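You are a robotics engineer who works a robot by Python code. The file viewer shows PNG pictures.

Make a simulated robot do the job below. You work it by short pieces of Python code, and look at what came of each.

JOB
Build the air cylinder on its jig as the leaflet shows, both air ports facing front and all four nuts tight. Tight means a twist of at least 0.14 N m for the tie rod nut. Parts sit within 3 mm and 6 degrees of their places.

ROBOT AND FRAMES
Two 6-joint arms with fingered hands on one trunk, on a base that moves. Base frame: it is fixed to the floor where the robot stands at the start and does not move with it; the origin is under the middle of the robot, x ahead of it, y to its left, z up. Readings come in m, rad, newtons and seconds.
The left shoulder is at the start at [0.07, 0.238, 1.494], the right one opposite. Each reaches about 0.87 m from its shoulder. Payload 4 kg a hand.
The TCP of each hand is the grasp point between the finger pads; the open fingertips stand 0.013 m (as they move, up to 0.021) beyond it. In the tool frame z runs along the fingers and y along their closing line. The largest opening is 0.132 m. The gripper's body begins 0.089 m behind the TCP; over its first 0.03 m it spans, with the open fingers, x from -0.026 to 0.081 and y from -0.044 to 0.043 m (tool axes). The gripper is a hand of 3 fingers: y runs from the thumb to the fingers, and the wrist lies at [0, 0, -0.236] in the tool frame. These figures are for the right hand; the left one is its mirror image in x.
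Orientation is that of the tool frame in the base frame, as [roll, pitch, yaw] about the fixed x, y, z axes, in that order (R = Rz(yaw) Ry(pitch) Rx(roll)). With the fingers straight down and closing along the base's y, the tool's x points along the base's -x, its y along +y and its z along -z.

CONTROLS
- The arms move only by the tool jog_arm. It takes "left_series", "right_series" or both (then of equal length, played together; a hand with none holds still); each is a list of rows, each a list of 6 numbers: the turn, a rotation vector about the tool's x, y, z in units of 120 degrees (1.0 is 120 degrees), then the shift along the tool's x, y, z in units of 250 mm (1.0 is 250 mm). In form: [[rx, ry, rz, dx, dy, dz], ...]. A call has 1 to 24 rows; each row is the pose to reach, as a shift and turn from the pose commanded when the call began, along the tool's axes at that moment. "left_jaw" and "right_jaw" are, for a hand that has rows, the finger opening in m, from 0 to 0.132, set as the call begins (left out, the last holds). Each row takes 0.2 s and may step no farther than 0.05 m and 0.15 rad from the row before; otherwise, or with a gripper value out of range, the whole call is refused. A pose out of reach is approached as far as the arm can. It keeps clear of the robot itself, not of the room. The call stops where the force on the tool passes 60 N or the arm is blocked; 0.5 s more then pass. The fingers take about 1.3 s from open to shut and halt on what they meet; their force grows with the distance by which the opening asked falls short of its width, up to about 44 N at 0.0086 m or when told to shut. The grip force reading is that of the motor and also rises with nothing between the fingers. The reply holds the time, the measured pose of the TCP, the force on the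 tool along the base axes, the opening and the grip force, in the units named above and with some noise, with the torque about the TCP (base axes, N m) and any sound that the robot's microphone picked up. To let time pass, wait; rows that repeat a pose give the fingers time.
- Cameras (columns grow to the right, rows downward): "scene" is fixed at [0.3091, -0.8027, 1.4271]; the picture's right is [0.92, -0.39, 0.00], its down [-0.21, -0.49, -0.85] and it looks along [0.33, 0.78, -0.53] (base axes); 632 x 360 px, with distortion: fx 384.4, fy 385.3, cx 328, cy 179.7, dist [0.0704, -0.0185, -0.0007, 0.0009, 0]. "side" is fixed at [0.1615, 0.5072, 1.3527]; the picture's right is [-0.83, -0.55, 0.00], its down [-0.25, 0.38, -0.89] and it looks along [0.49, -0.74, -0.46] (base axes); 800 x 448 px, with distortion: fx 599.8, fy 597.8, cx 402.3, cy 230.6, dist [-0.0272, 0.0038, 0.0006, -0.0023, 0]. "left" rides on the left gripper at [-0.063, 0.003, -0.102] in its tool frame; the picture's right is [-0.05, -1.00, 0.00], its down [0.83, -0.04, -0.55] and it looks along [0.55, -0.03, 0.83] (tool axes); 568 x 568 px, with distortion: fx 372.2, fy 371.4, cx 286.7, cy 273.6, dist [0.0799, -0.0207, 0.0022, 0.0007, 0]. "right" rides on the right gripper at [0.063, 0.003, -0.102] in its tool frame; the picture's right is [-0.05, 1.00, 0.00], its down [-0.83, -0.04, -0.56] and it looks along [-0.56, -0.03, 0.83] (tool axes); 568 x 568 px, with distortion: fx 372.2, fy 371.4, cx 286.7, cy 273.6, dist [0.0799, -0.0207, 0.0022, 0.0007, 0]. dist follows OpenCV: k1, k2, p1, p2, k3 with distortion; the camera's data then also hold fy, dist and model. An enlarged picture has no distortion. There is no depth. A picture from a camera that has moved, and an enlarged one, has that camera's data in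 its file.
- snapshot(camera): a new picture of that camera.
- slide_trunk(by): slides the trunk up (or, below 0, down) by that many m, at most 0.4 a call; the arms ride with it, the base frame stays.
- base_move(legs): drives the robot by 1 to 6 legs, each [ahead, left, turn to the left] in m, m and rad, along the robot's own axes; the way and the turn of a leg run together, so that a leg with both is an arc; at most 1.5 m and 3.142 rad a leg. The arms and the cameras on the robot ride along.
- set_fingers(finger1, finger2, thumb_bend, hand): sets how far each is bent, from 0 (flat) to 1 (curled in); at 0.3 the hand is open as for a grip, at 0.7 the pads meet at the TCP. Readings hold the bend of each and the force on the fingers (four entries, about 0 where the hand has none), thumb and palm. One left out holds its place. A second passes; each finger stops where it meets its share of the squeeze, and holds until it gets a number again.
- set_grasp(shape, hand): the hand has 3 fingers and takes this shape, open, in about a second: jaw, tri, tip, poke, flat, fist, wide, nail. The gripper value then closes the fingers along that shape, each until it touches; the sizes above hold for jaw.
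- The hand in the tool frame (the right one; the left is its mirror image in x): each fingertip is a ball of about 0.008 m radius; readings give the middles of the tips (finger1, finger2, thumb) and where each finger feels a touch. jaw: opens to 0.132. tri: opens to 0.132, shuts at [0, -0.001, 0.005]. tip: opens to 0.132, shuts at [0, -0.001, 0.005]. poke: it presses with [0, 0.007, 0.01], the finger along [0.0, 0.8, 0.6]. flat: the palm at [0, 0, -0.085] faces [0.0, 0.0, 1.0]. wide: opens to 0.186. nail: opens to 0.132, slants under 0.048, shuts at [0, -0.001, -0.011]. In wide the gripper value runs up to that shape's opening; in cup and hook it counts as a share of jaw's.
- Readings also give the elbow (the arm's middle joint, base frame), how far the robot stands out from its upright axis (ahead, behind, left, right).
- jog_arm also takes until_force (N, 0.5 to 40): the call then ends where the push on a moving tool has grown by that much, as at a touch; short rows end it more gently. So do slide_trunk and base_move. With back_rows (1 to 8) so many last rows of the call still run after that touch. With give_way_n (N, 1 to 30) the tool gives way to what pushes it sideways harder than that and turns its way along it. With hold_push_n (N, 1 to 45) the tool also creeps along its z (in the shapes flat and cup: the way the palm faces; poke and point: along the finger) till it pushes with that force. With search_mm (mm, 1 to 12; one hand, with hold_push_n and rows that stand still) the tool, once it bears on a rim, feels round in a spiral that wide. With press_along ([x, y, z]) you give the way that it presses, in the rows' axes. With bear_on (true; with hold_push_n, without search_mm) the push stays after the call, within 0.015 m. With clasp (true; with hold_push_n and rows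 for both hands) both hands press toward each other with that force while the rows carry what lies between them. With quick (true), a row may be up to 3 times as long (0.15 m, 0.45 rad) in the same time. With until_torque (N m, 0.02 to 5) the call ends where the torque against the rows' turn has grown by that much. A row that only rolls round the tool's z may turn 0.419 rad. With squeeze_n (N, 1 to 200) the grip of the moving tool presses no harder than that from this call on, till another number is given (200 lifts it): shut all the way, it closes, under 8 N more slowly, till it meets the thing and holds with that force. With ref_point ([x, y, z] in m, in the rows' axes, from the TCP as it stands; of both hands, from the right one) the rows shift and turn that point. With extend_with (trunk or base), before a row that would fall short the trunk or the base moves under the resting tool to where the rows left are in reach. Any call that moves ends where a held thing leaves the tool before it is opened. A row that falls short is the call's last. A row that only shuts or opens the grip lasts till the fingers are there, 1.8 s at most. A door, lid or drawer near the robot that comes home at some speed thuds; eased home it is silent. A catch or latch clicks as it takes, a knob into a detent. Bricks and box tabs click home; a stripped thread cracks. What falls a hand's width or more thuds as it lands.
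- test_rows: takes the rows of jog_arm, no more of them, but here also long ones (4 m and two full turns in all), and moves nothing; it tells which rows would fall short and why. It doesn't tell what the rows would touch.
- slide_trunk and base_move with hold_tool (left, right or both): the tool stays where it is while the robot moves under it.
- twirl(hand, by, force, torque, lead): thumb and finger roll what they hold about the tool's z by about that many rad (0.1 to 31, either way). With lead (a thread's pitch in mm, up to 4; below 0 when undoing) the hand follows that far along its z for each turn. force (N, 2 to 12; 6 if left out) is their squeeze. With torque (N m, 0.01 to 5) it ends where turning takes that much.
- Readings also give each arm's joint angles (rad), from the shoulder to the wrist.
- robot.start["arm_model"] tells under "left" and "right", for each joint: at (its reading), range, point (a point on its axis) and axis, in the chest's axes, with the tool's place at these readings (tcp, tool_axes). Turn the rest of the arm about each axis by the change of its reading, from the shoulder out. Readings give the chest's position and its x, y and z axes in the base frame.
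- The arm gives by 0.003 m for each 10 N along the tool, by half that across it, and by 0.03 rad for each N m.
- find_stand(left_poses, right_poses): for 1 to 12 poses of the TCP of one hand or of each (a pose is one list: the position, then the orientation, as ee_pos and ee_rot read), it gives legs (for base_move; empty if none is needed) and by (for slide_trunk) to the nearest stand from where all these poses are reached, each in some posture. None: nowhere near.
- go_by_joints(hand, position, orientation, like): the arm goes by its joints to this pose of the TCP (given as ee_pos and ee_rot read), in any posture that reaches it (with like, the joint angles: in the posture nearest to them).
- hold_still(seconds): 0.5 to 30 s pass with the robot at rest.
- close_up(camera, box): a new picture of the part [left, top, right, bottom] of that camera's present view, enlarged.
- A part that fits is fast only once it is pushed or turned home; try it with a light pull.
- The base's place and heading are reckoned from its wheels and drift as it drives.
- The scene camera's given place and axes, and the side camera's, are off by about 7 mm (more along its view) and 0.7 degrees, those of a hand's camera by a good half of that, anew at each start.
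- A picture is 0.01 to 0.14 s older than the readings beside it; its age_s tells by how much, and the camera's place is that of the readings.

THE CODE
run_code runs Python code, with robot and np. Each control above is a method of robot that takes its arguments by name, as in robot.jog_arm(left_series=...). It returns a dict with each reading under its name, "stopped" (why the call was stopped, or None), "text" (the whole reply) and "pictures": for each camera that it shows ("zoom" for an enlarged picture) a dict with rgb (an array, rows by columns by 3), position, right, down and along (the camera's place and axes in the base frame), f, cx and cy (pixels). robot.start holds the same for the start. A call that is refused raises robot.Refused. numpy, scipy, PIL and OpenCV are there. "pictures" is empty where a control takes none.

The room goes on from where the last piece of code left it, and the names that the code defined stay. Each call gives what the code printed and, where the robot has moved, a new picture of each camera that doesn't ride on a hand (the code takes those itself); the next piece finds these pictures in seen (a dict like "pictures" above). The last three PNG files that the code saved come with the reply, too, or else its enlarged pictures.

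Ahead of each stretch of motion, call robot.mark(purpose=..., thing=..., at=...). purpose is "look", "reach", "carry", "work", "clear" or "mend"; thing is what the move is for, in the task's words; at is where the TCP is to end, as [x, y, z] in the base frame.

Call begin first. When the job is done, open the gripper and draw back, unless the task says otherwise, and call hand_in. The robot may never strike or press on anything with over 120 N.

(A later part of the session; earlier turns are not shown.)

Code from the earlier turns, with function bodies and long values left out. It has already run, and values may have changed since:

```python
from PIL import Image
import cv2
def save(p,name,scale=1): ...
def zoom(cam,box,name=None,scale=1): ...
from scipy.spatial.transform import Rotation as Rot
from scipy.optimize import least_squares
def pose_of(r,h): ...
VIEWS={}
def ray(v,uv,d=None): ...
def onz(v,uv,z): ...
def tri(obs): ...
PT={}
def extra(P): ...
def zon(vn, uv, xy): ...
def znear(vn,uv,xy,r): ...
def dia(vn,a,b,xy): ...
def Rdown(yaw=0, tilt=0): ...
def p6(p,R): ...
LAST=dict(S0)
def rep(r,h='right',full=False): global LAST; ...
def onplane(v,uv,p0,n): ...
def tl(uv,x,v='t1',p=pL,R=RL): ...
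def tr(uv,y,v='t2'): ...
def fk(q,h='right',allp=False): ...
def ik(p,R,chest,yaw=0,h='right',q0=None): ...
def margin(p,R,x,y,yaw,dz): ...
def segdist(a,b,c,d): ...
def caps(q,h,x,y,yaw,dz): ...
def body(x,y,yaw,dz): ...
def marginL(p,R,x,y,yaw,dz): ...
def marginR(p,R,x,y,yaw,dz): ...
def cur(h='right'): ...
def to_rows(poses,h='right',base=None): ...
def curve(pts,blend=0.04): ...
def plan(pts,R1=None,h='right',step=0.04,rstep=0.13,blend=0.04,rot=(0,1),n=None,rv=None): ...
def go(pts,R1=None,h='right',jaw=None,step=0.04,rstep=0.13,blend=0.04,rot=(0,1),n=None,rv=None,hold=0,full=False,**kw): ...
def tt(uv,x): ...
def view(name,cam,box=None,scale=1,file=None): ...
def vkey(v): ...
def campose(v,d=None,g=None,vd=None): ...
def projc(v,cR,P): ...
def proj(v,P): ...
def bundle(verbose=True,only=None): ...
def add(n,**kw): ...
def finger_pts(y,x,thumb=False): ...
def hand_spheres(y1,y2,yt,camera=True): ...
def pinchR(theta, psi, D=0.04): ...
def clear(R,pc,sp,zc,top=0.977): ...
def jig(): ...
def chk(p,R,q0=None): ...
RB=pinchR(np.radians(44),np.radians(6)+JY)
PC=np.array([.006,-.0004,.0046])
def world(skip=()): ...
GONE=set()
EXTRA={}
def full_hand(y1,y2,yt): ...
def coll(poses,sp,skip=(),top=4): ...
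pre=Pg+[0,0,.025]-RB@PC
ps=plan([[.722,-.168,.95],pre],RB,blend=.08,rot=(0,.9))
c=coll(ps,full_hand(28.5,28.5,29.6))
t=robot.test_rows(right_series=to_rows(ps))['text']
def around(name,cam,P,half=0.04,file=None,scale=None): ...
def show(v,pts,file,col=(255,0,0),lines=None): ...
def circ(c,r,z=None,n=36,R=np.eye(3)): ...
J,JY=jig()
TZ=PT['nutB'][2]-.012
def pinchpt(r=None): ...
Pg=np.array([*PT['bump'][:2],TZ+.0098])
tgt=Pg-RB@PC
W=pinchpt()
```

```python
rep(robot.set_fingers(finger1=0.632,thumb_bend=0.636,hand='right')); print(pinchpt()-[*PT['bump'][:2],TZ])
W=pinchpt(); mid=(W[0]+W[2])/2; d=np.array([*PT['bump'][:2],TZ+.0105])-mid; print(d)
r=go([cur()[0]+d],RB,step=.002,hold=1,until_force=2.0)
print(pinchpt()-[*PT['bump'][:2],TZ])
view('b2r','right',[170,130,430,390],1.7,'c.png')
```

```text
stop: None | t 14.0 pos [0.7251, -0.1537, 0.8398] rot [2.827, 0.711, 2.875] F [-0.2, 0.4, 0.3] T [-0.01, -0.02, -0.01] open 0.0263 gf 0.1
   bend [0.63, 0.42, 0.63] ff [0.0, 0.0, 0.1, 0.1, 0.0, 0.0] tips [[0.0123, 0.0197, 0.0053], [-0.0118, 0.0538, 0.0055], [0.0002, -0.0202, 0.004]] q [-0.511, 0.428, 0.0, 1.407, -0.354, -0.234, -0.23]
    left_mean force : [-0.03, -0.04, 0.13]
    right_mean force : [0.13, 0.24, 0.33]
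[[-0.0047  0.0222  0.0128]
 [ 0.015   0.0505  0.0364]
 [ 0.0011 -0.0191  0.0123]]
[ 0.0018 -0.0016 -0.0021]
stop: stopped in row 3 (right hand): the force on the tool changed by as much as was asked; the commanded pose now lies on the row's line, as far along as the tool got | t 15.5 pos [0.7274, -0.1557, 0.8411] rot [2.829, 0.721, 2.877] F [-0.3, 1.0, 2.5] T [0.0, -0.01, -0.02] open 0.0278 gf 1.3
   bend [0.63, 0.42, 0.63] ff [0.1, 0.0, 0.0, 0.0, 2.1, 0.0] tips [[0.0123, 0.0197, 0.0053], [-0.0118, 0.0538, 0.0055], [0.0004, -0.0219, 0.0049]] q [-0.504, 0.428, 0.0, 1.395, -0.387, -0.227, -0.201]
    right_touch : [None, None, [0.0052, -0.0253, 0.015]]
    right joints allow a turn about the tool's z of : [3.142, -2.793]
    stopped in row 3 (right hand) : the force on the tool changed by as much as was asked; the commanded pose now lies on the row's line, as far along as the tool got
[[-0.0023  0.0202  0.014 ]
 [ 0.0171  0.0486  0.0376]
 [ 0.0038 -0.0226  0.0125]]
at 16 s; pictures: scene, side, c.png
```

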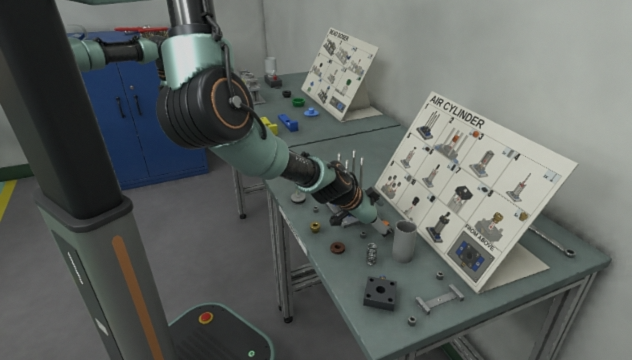

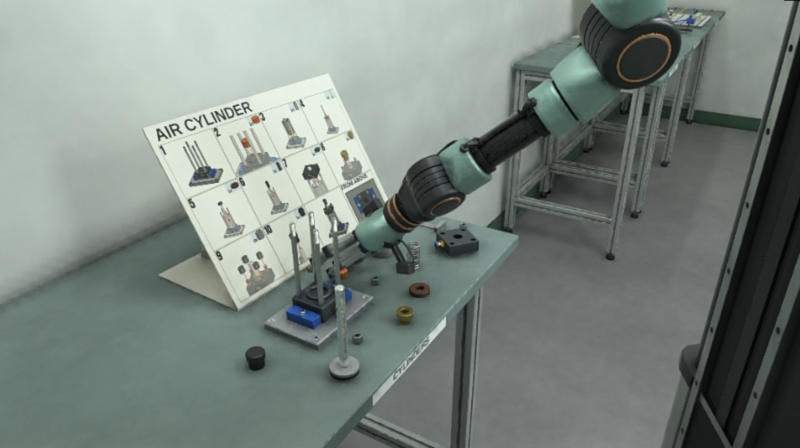

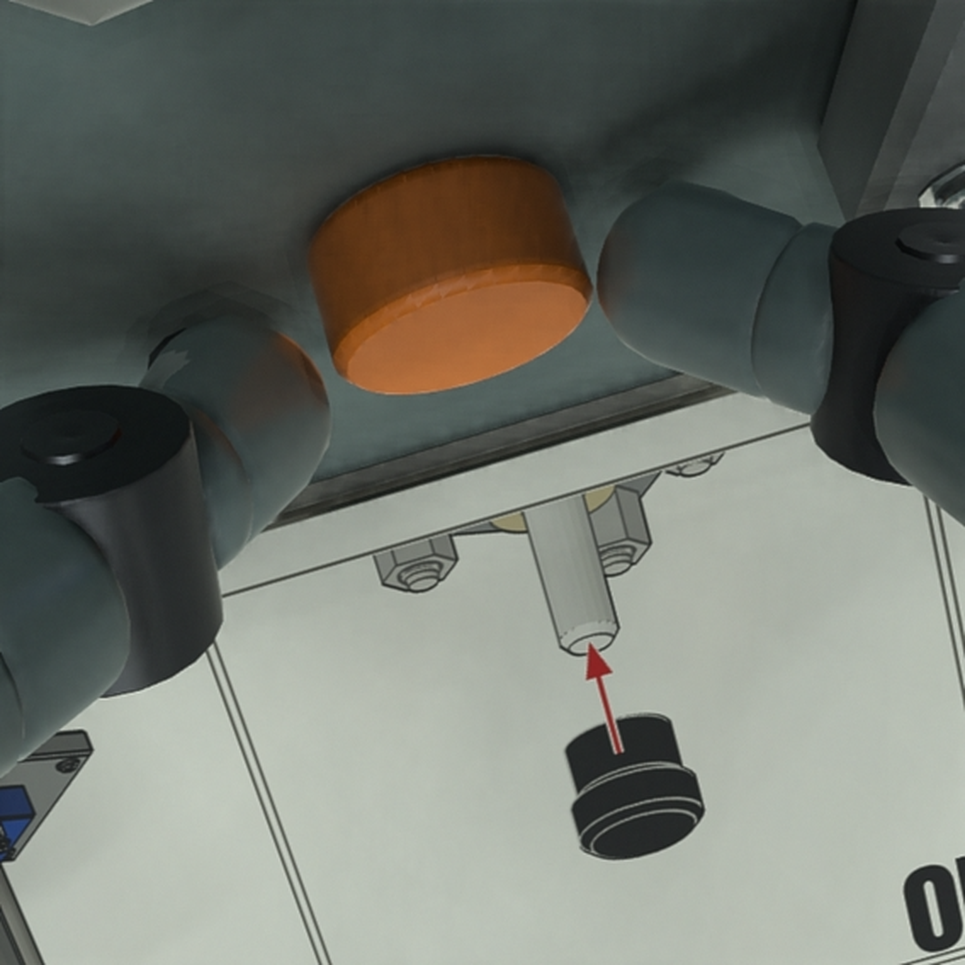

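```python
rep(robot.set_fingers(finger1=0.69,thumb_bend=0.69,hand='right')); print(pinchpt()-[*PT['bump'][:2],TZ])
view('b3r','right',[170,130,430,390],1.7,'c.png')
around('b3s','side',Pg+[0,0,.005],.02,file='a.png')
```

```text
stop: None | t 16.5 pos [0.7271, -0.1562, 0.8411] rot [2.831, 0.719, 2.877] F [0.2, -0.9, 1.6] T [-0.04, -0.02, -0.05] open 0.0233 gf 2.1
   bend [0.64, 0.42, 0.65] ff [1.5, 0.0, 0.0, 0.0, 2.9, 0.1] tips [[0.0118, 0.0171, 0.0068], [-0.0118, 0.0538, 0.0055], [-0.0003, -0.0202, 0.0056]] q [-0.506, 0.428, 0.0, 1.395, -0.387, -0.229, -0.201]
    left_mean force : [0.29, 0.04, 0.15]
    right_mean force : [-0.32, -0.07, 1.93]
    right_touch : [[0.0105, 0.0104, 0.0067], None, [0.0043, -0.0175, 0.0103]]
[[-0.0014  0.0173  0.0126]
 [ 0.0169  0.0481  0.0376]
 [ 0.0046 -0.0215  0.0129]]
at 17 s; pictures: scene, side, c.png, a.png
```

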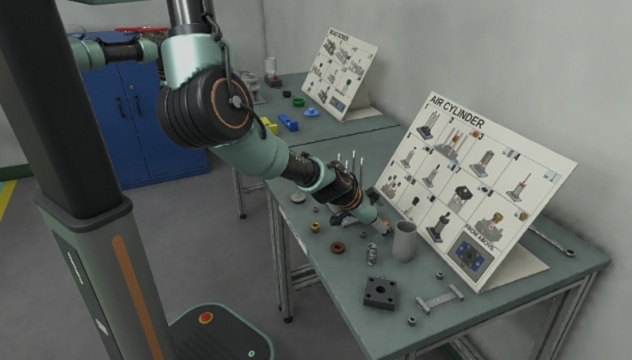

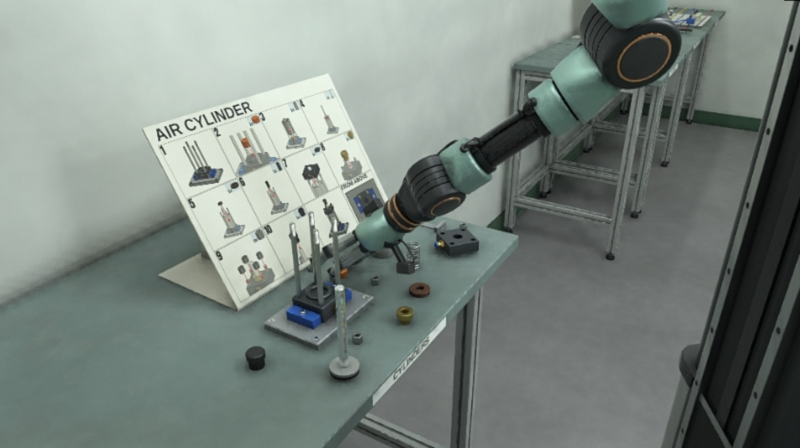

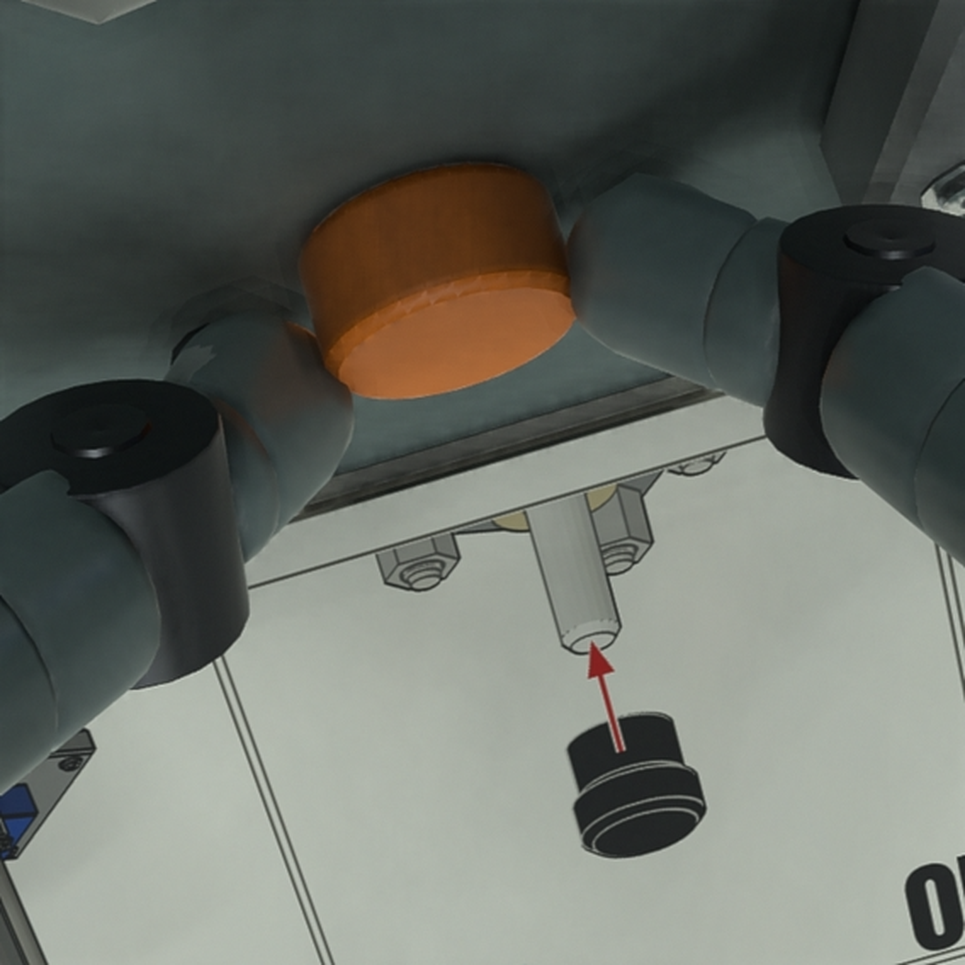

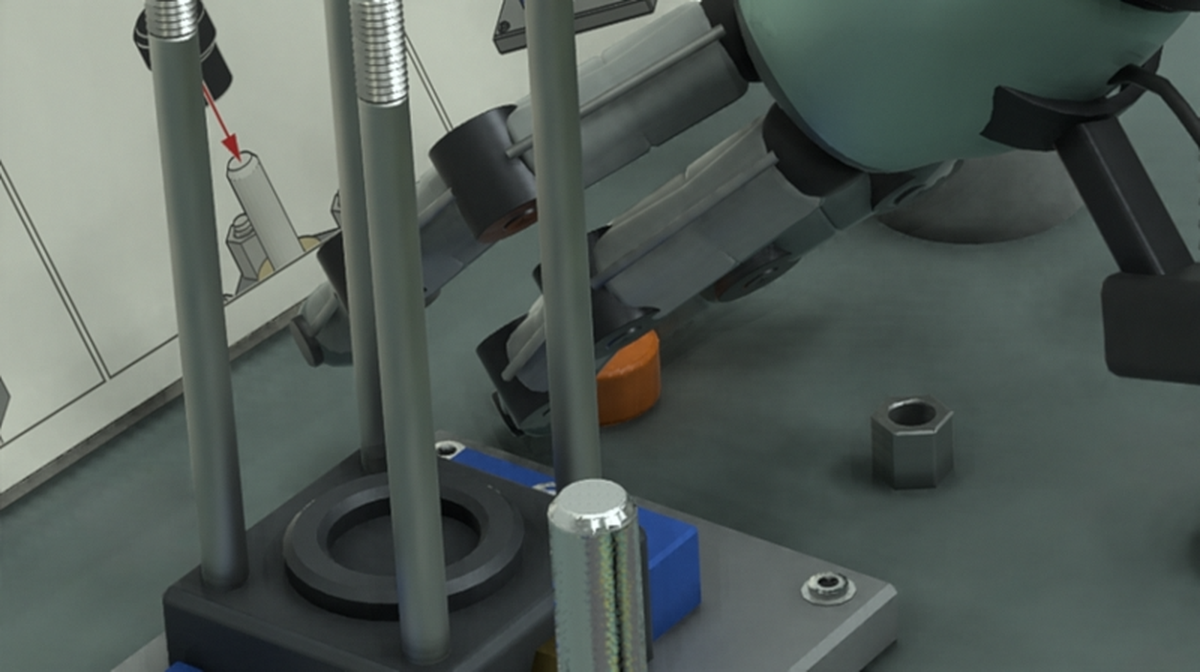

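```python
robot.mark(purpose='carry',thing='orange bumper',at=(np.array([J[0],J[1],.872])-RB@PC).tolist())
GONE.add('bump')
r=go([cur()[0]+[0,0,.03]],RB,step=.008); W=pinchpt(); mid=(W[0]+W[2])/2; print(W,mid)
view('b4r','right',[200,150,380,330],1.7,'c.png')
around('b4s','side',mid,.02,file='a.png');around('b4c','scene',mid,.02,file='b.png')
```

```text
stop: None | t 18.2 pos [0.7266, -0.1562, 0.8689] rot [2.829, 0.719, 2.877] F [0.3, 0.1, 0.9] T [-0.02, 0.0, -0.01] open 0.0226 gf 1.6
   bend [0.64, 0.42, 0.66] ff [1.8, 0.0, 0.0, 0.0, 1.9, 0.0] tips [[0.012, 0.0152, 0.0076], [-0.0118, 0.0538, 0.0055], [-0.0001, -0.0194, 0.006]] q [-0.574, 0.483, 0.0, 1.534, -0.314, -0.307, -0.216]
    right_touch : [[0.0104, 0.0099, 0.0076], None, [0.0028, -0.0126, 0.0076]]
    right joints allow a turn about the tool's z of : [3.142, -2.793]
[[ 0.7239 -0.1381  0.8591]
 [ 0.7418 -0.1055  0.8852]
 [ 0.7297 -0.1743  0.8602]] [ 0.7268 -0.1562  0.8596]
at 18 s; pictures: scene, side, c.png, a.png, b.png
```

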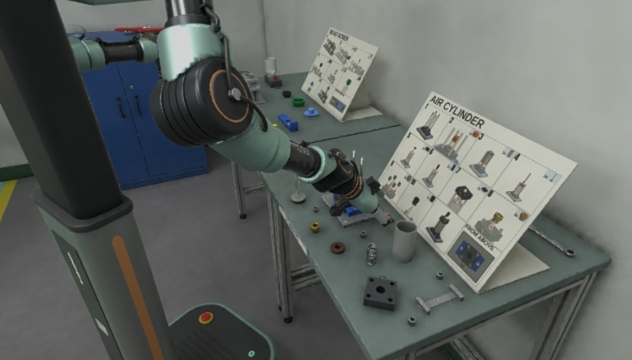

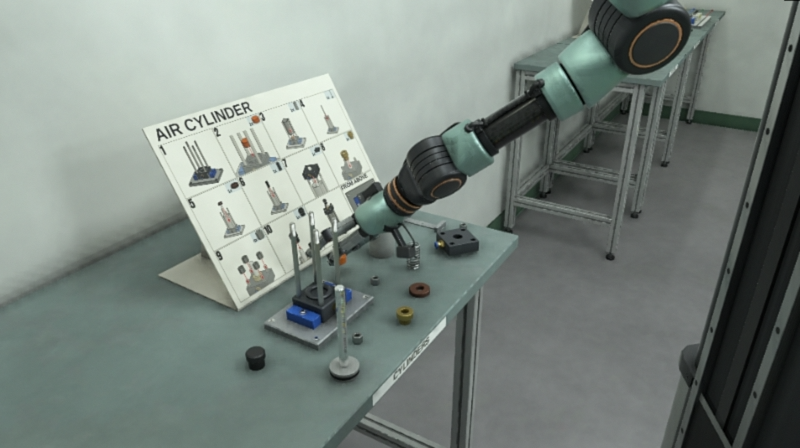

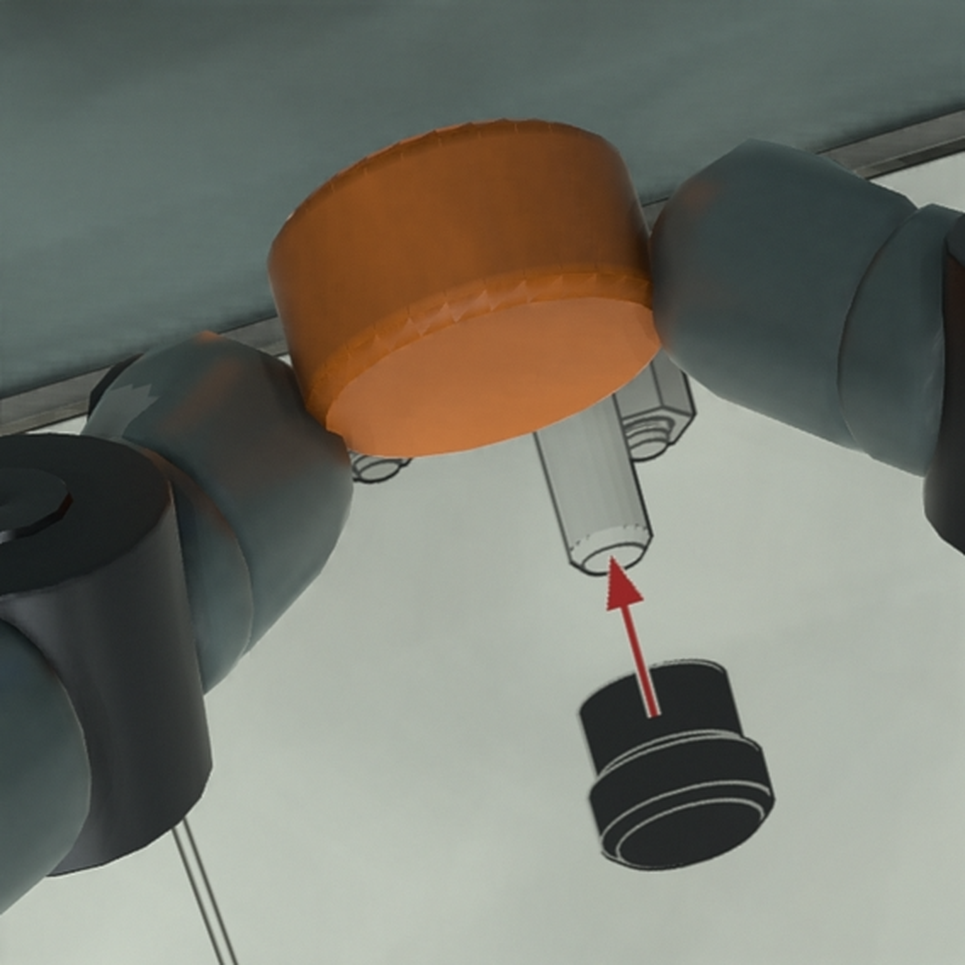

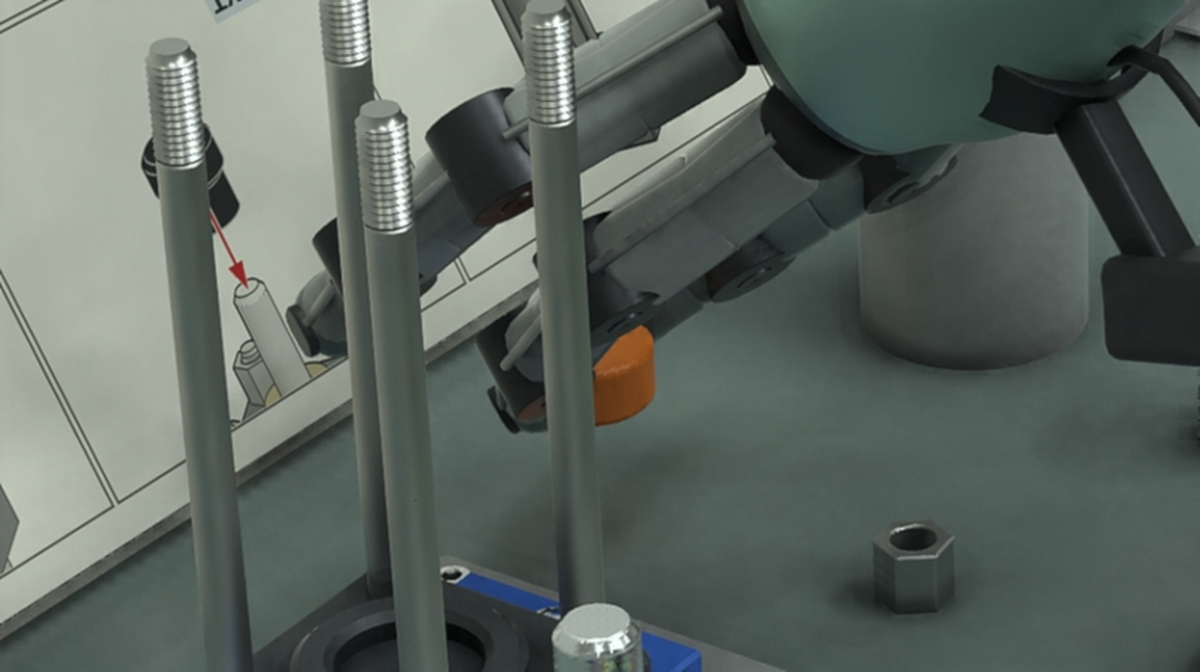

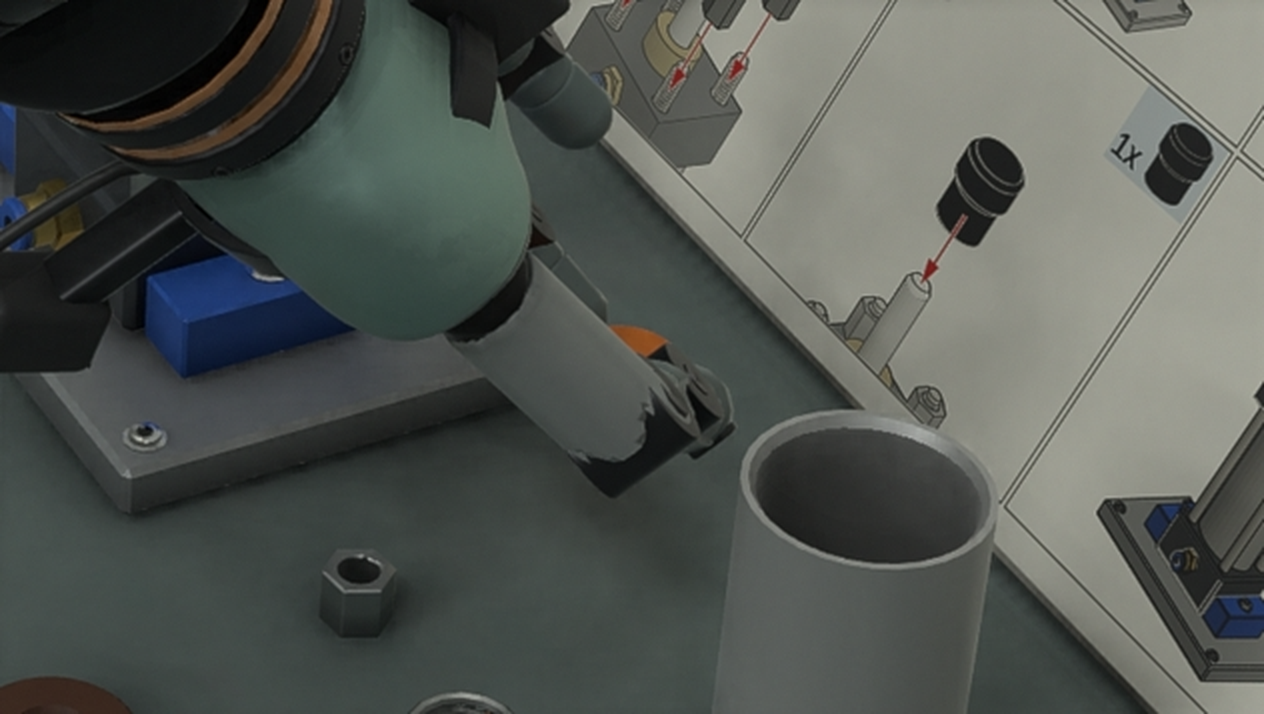

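```python
def axisR(a): return Rot.from_rotvec([a[0],a[1],0]).as_matrix()
def fitcyl(c0,obs,tilt_sig=0.2,pos_sig=(.01,.01,.01),a0=(0,0),verbose=True):
    # obs: list of (view, kind, pts); kind = ('c',dz,r) circle at dz along the axis, or ('s',r) silhouette; returns centre, axis tilt
    c0=np.array(c0,float); rays=[[ray(VIEWS[v],u) for u in pts] for v,k,pts in obs]; t=np.linspace(0,2*np.pi,721)
    def f(x,det=False):
        c=x[:3]; R=axisR(x[3:]); ax=R[:,2]; r=[]
        for (v,k,pts),rs in zip(obs,rays):
            e=[]
            for o,w in rs:
                if k[0]=='s':
                    n=np.cross(w,ax); e.append(abs((c-o)@n)/np.linalg.norm(n)-k[1])
                elif k[0]=='p':
                    d=c+ax*k[1]-o; d=d-w*(d@w); e1=np.cross(w,[0,0,1.]); e1/=np.linalg.norm(e1); e+=[d@e1,d@np.cross(w,e1)]
                else:
                    C=c+ax*k[1]+k[2]*(np.outer(np.cos(t),R[:,0])+np.outer(np.sin(t),R[:,1])); d=C-o; d=d-np.outer(d@w,w); i=np.argmin((d*d).sum(1)[:-1])
                    T=-np.sin(t[i])*R[:,0]+np.cos(t[i])*R[:,1]; n=np.cross(T,w); n/=np.linalg.norm(n); n*=np.sign(n@(C[i]-c-ax*k[1])); e.append(d[i]@n)
            r.append(np.array(e))
        if det: return r
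        return np.r_[np.concatenate(r)/.00015,(x[3:]-a0)/tilt_sig,(x[:3]-c0)/np.array(pos_sig)]
    s=least_squares(f,np.r_[c0,a0],x_scale=[1e-3]*3+[.05]*2,loss='soft_l1',f_scale=2,diff_step=None)
    sd=np.sqrt(np.diag(np.linalg.inv(s.jac.T@s.jac)))
    if verbose:
        print('centre',s.x[:3],'axis',axisR(s.x[3:])[:,2],'sd mm',sd[:3]*1000,'sd rad',sd[3:])
        for (v,k,p),e in zip(obs,f(s.x,True)): print('   ',v,k,(e*1000).round(2))
    return s.x[:3],axisR(s.x[3:])
cb,Rbm=fitcyl(mid,[('b4r',('c',0,.011),[(329,410),(400,340),(500,305),(600,298),(645,308),(660,348),(600,402),(500,440),(400,456),(352,452)]),
 ('b4r',('c',-.0104,.012),[(290,215),(360,165),(440,130),(520,119),(590,135)]),('b4r',('s',.012),[(271,285),(290,350),(634,185),(648,235)]),
 ('b4s',('s',.012),[(654,360),(655,385)]),('b4s',('c',-.0104,.012),[(600,425),(630,417)]),('b4c',('c',-.0005,.0116),[(612,325),(640,328),(665,341)])])
print(cb-mid)
view('b4r2','right',[0,120,568,568],1.7,'c.png')
show('b4r',[cb],'b.png',lines=[circ(cb,.011,R=Rbm),circ(cb-Rbm[:,2]*.0104,.012,R=Rbm)])
```

```text
centre [ 0.727  -0.154   0.8591] axis [0.0039 0.0165 0.9999] sd mm [0.1628 0.1069 0.0981] sd rad [0.0113 0.0074]
    b4r ('c', 0, 0.011) [ 0.35  0.02  0.21  0.55  0.53 -0.22 -0.37 -0.12 -0.07 -0.15]
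    b4r ('c', -0.0104, 0.012) [-0.02 -0.04 -0.25 -0.13  0.32]
    b4r ('s', 0.012) [-0.36 -0.37 -0.11 -0.29]
    b4s ('s', 0.012) [-0.05 -0.17]
    b4s ('c', -0.0104, 0.012) [-0.9  -0.85]
    b4c ('c', -0.0005, 0.0116) [1.06 0.93 0.93]
[ 0.0002  0.0021 -0.0005]
at 18 s; pictures: c.png, b.png
```

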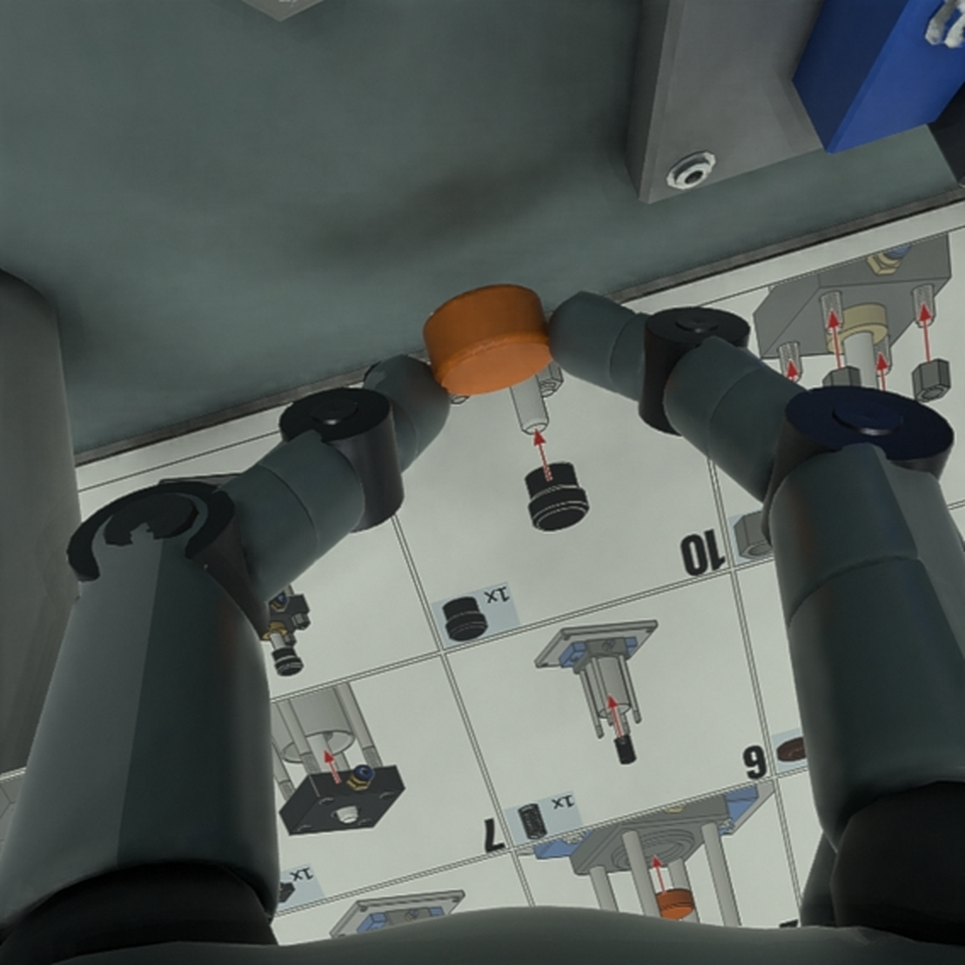

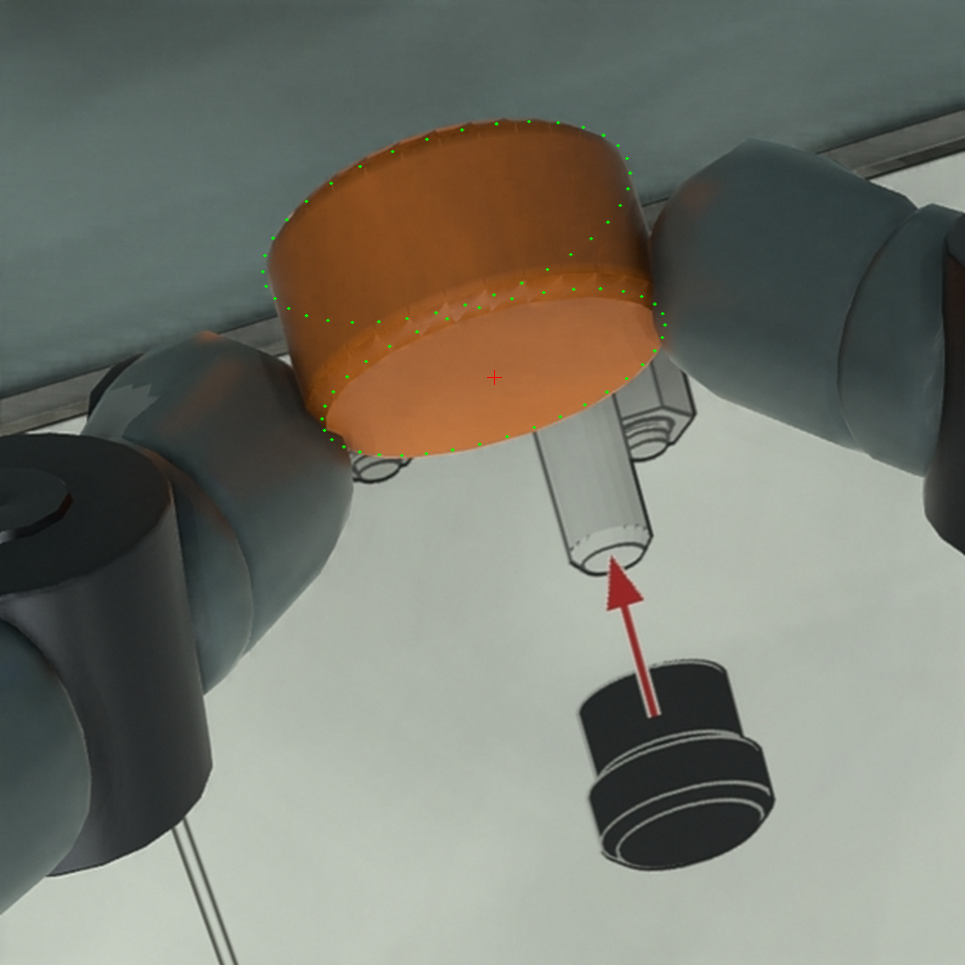

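```python
for k,v in VIEWS.items():
    if v['cam']=='right' and 'pose' in v:
        p,R=v['pose']; Rc=np.array([v['right'],v['down'],v['along']]).T
        print(k,(R.T@(v['position']-p))*1000,Rot.from_matrix(R.T@Rc).as_rotvec())
r=robot.snapshot(camera='right'); print(r.keys(), r['text'])
for i in range(4): print(robot.snapshot(camera='right')['pictures']['right']['position'])
save(VIEWS['sA'],'a.png',0.2)
```

```text
t3 [  63.4302    2.8106 -102.2562] [-0.4522 -0.4751  1.5712]
r1 [  63.4363    2.39   -101.331 ] [-0.4535 -0.4768  1.5708]
r1a [  63.4363    2.39   -101.331 ] [-0.4535 -0.4768  1.5708]
r1b [  63.4363    2.39   -101.331 ] [-0.4535 -0.4768  1.5708]
r1c [  63.4363    2.39   -101.331 ] [-0.4535 -0.4768  1.5708]
r1d [  63.4363    2.39   -101.331 ] [-0.4535 -0.4768  1.5708]
b1r [  63.6924    3.1214 -101.5968] [-0.4508 -0.4729  1.5739]
b1r1 [  63.6924    3.1214 -101.5968] [-0.4508 -0.4729  1.5739]
b1r2 [  63.6924    3.1214 -101.5968] [-0.4508 -0.4729  1.5739]
b2r [ 63.9838   3.3066 -99.44  ] [-0.4519 -0.478   1.5702]
b3r [ 64.1947   3.1657 -99.3113] [-0.4547 -0.4779  1.5699]
b4r [ 63.0996   3.6715 -99.1758] [-0.4517 -0.4762  1.571 ]
b4r2 [ 63.0996   3.6715 -99.1758] [-0.4517 -0.4762  1.571 ]
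dict_keys(['stopped', 'text', 'taken', 'pictures']) taken
[ 0.613  -0.1534  0.8992]
[ 0.613  -0.1534  0.8992]
[ 0.613  -0.1534  0.8992]
[ 0.613  -0.1534  0.8992]
at 18 s; pictures: a.png
```

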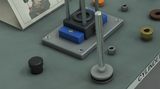

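```python
Rch=np.array(LAST['chest axes']).T; print(LAST['chest position'],Rch)
Rch=Rot.from_euler('z',.532).as_matrix()
data=[('r1',[0.7217,-0.1955,1.0049],[-0.597,1.295,0.0,1.845,1.131,-1.068,-0.618]),('b1r',[0.726,-0.1568,0.8636],[-0.567,0.473,0,1.513,-0.335,-0.293,-0.206]),(None,[0.7253,-0.1545,0.8408],[-0.513,0.428,0,1.41,-0.356,-0.237,-0.229]),(None,[0.7251,-0.1537,0.8398],[-0.511,0.428,0,1.407,-0.354,-0.234,-0.23]),
('b2r',[0.7274,-0.1557,0.8411],[-0.504,0.428,0,1.395,-0.387,-0.227,-0.201]),('b3r',[0.7271,-0.1562,0.8411],[-0.506,0.428,0,1.395,-0.387,-0.229,-0.201]),('b4r',[0.7266,-0.1562,0.8689],[-0.574,0.483,0,1.534,-0.314,-0.307,-0.216])]
for n,p,q in data:
    P,R=fk(q); P=Rch@P+[0.204,0.0693,1.4937]; R=Rch@R
    print(n,'read-fk',(np.array(p)-P)*1000, 'cam-fk',(VIEWS[n]['position']-P-R@[.0634,.003,-.102])*1000 if n else '')
print(proj(VIEWS['b4r2'],PT['scr_pm']),'seen (694,175)')
view('b4r3','right',[360,160,470,270],1.7); show('b4r3',[PT['scr_pm']],'a.png')
print(LAST['text'])
```

```text
[0.2012, 0.0699, 1.4929] [[ 0.8622 -0.5066  0.0006]
 [ 0.5066  0.8622  0.    ]
 [-0.0005  0.0003  1.    ]]
r1 read-fk [ 0.3079  1.904  -2.3129] cam-fk [ 0.768   1.4678 -2.6478]
b1r read-fk [-2.0395 -0.1118 -1.6184] cam-fk [-1.8981  0.4493 -1.8402]
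None read-fk [-1.5749 -0.3073 -1.6002] cam-fk 
None read-fk [-2.325   0.2893 -2.3421] cam-fk 
b2r read-fk [-2.9344 -0.245  -0.605 ] cam-fk [-1.4836  0.6514 -2.3941]
b3r read-fk [-2.0161  0.3489  0.1097] cam-fk [-0.6463  1.1298 -1.9646]
b4r read-fk [-2.8027 -0.4608 -1.2619] cam-fk [-0.488   0.6787 -2.4865]
[691.0881 172.0609] seen (694,175)
clock: 18.2
left_ee_pos: [0.3171, 0.4982, 0.8989]
left_ee_rot: [3.139, -0.001, -2.608]
left_force: [0.0, -0.7, 0.3]
left_ft_torque: [0.0, -0.02, -0.02]
left_opening: 0.1321
left_grasp_force: 0.1
left_shape: jaw
left_bend: [0.3, 0.3, 0.3]
left_finger forces: [0.1, 0.0, 0.0, 0.0, 0.0, 0.0]
left_fingertips: [[-0.012, 0.074, 0.0052], [0.0118, 0.0739, 0.0054], [-0.0001, -0.0751, 0.0041]]
left_joint angles: [-0.307, 0.271, 0.0, 1.808, 0.258, -1.494, 1.635]
left_elbow: [0.0402, 0.35, 1.1922]
right_ee_pos: [0.7266, -0.1562, 0.8689]
right_ee_rot: [2.829, 0.719, 2.877]
right_force: [0.3, 0.1, 0.9]
right_ft_torque: [-0.02, 0.0, -0.01]
right_opening: 0.0226
right_grasp_force: 1.6
right_shape: fingers
right_bend: [0.64, 0.42, 0.66]
right_finger forces: [1.8, 0.0, 0.0, 0.0, 1.9, 0.0]
right_fingertips: [[0.012, 0.0152, 0.0076], [-0.0118, 0.0538, 0.0055], [-0.0001, -0.0194, 0.006]]
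right_touch: [[0.0104, 0.0099, 0.0076], -, [0.0028, -0.0126, 0.0076]]
right_joint angles: [-0.574, 0.483, 0.0, 1.534, -0.314, -0.307, -0.216]
right_elbow: [0.3414, -0.2914, 1.2429]
right joints allow a turn about the tool's z of: [3.142, -2.793]
trunk travel left (down, up): [-0.94, 0.0]
robot x, y, heading: [0.2032, 0.0697, 0.532]
stands out: [0.405, 0.261, 0.395, 0.507]
chest position: [0.2012, 0.0699, 1.4929]
chest axes: [[0.8622, 0.5066, -0.0005], [-0.5066, 0.8622, 0.0003], [0.0006, 0.0, 1.0]]
at 18 s; pictures: a.png
```

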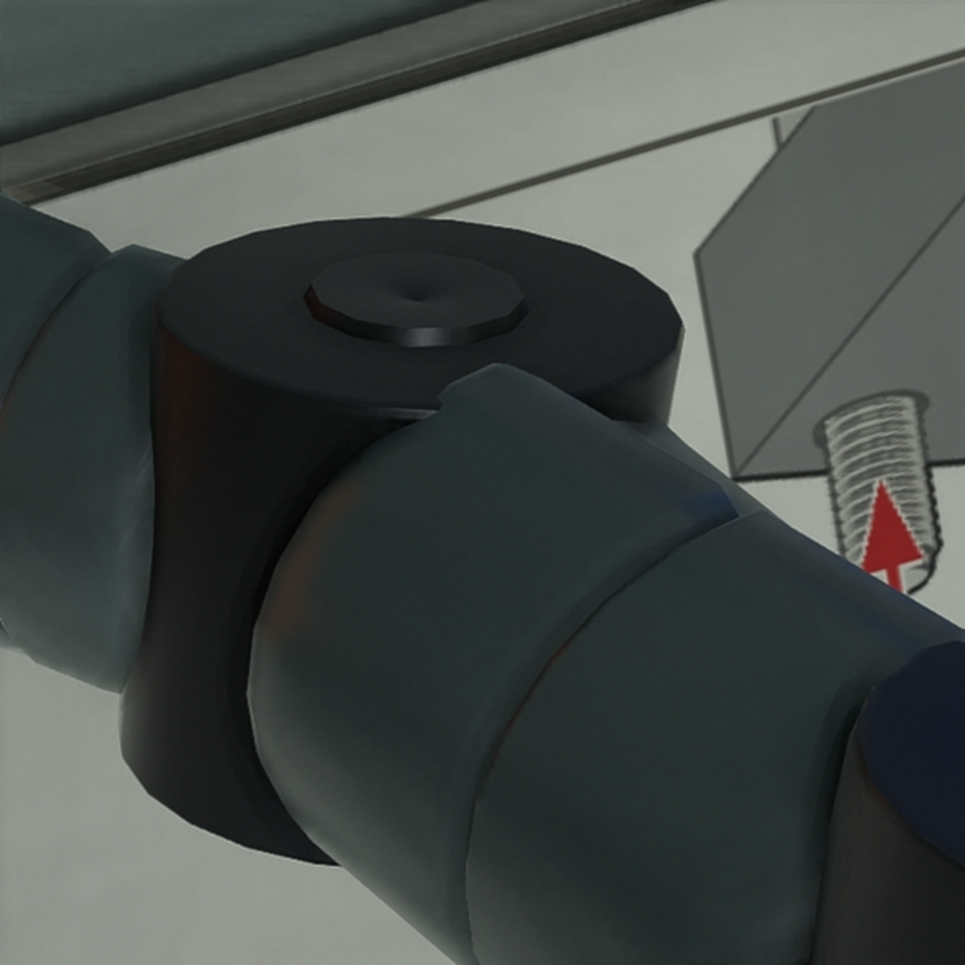

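```python
view('b4r4','right',[110,0,230,120],1.7,'a.png'); view('b4r5','right',[360,40,470,150],1.7,'b.png')
nc=onz(VIEWS['b1r2'],(510,298),PT['nutB'][2]); print('nut corner',nc,np.linalg.norm(nc-PT['nutB']))
def tcpview(k,off=(.0635,.003,-.1018)):
    v=dict(VIEWS[k]); p,R=v['pose']; v['position']=p+R@np.array(off); return v
for k,seen_ in (('b2r',(92,23)),('b3r',(101,22)),('b4r4',None)):
    print(k,'cam',proj(VIEWS[k],nc),'tcp',proj(tcpview(k),nc),'seen',seen_)
print('screw cam',proj(VIEWS['b4r5'],PT['scr_pm']),'tcp',proj(tcpview('b4r5'),PT['scr_pm']))
show('b2r',[PT['bump']],'c.png',lines=[circ(PT['bump'],.011),circ(PT['bump'],.012,TZ+.001)])
```

```text
nut corner [ 0.6695 -0.1691  0.8317] 0.007295315955448015
b2r cam [68.0466 14.1893] tcp [82.7181 -7.4967] seen (92, 23)
b3r cam [78.5622 15.6534] tcp [ 89.811  -10.8771] seen (101, 22)
b4r4 cam [389.2962  76.2632] tcp [448.603   96.5339] seen None
screw cam [391.1677 573.6155] tcp [390.1321 571.4078]
at 18 s; pictures: a.png, b.png, c.png
```

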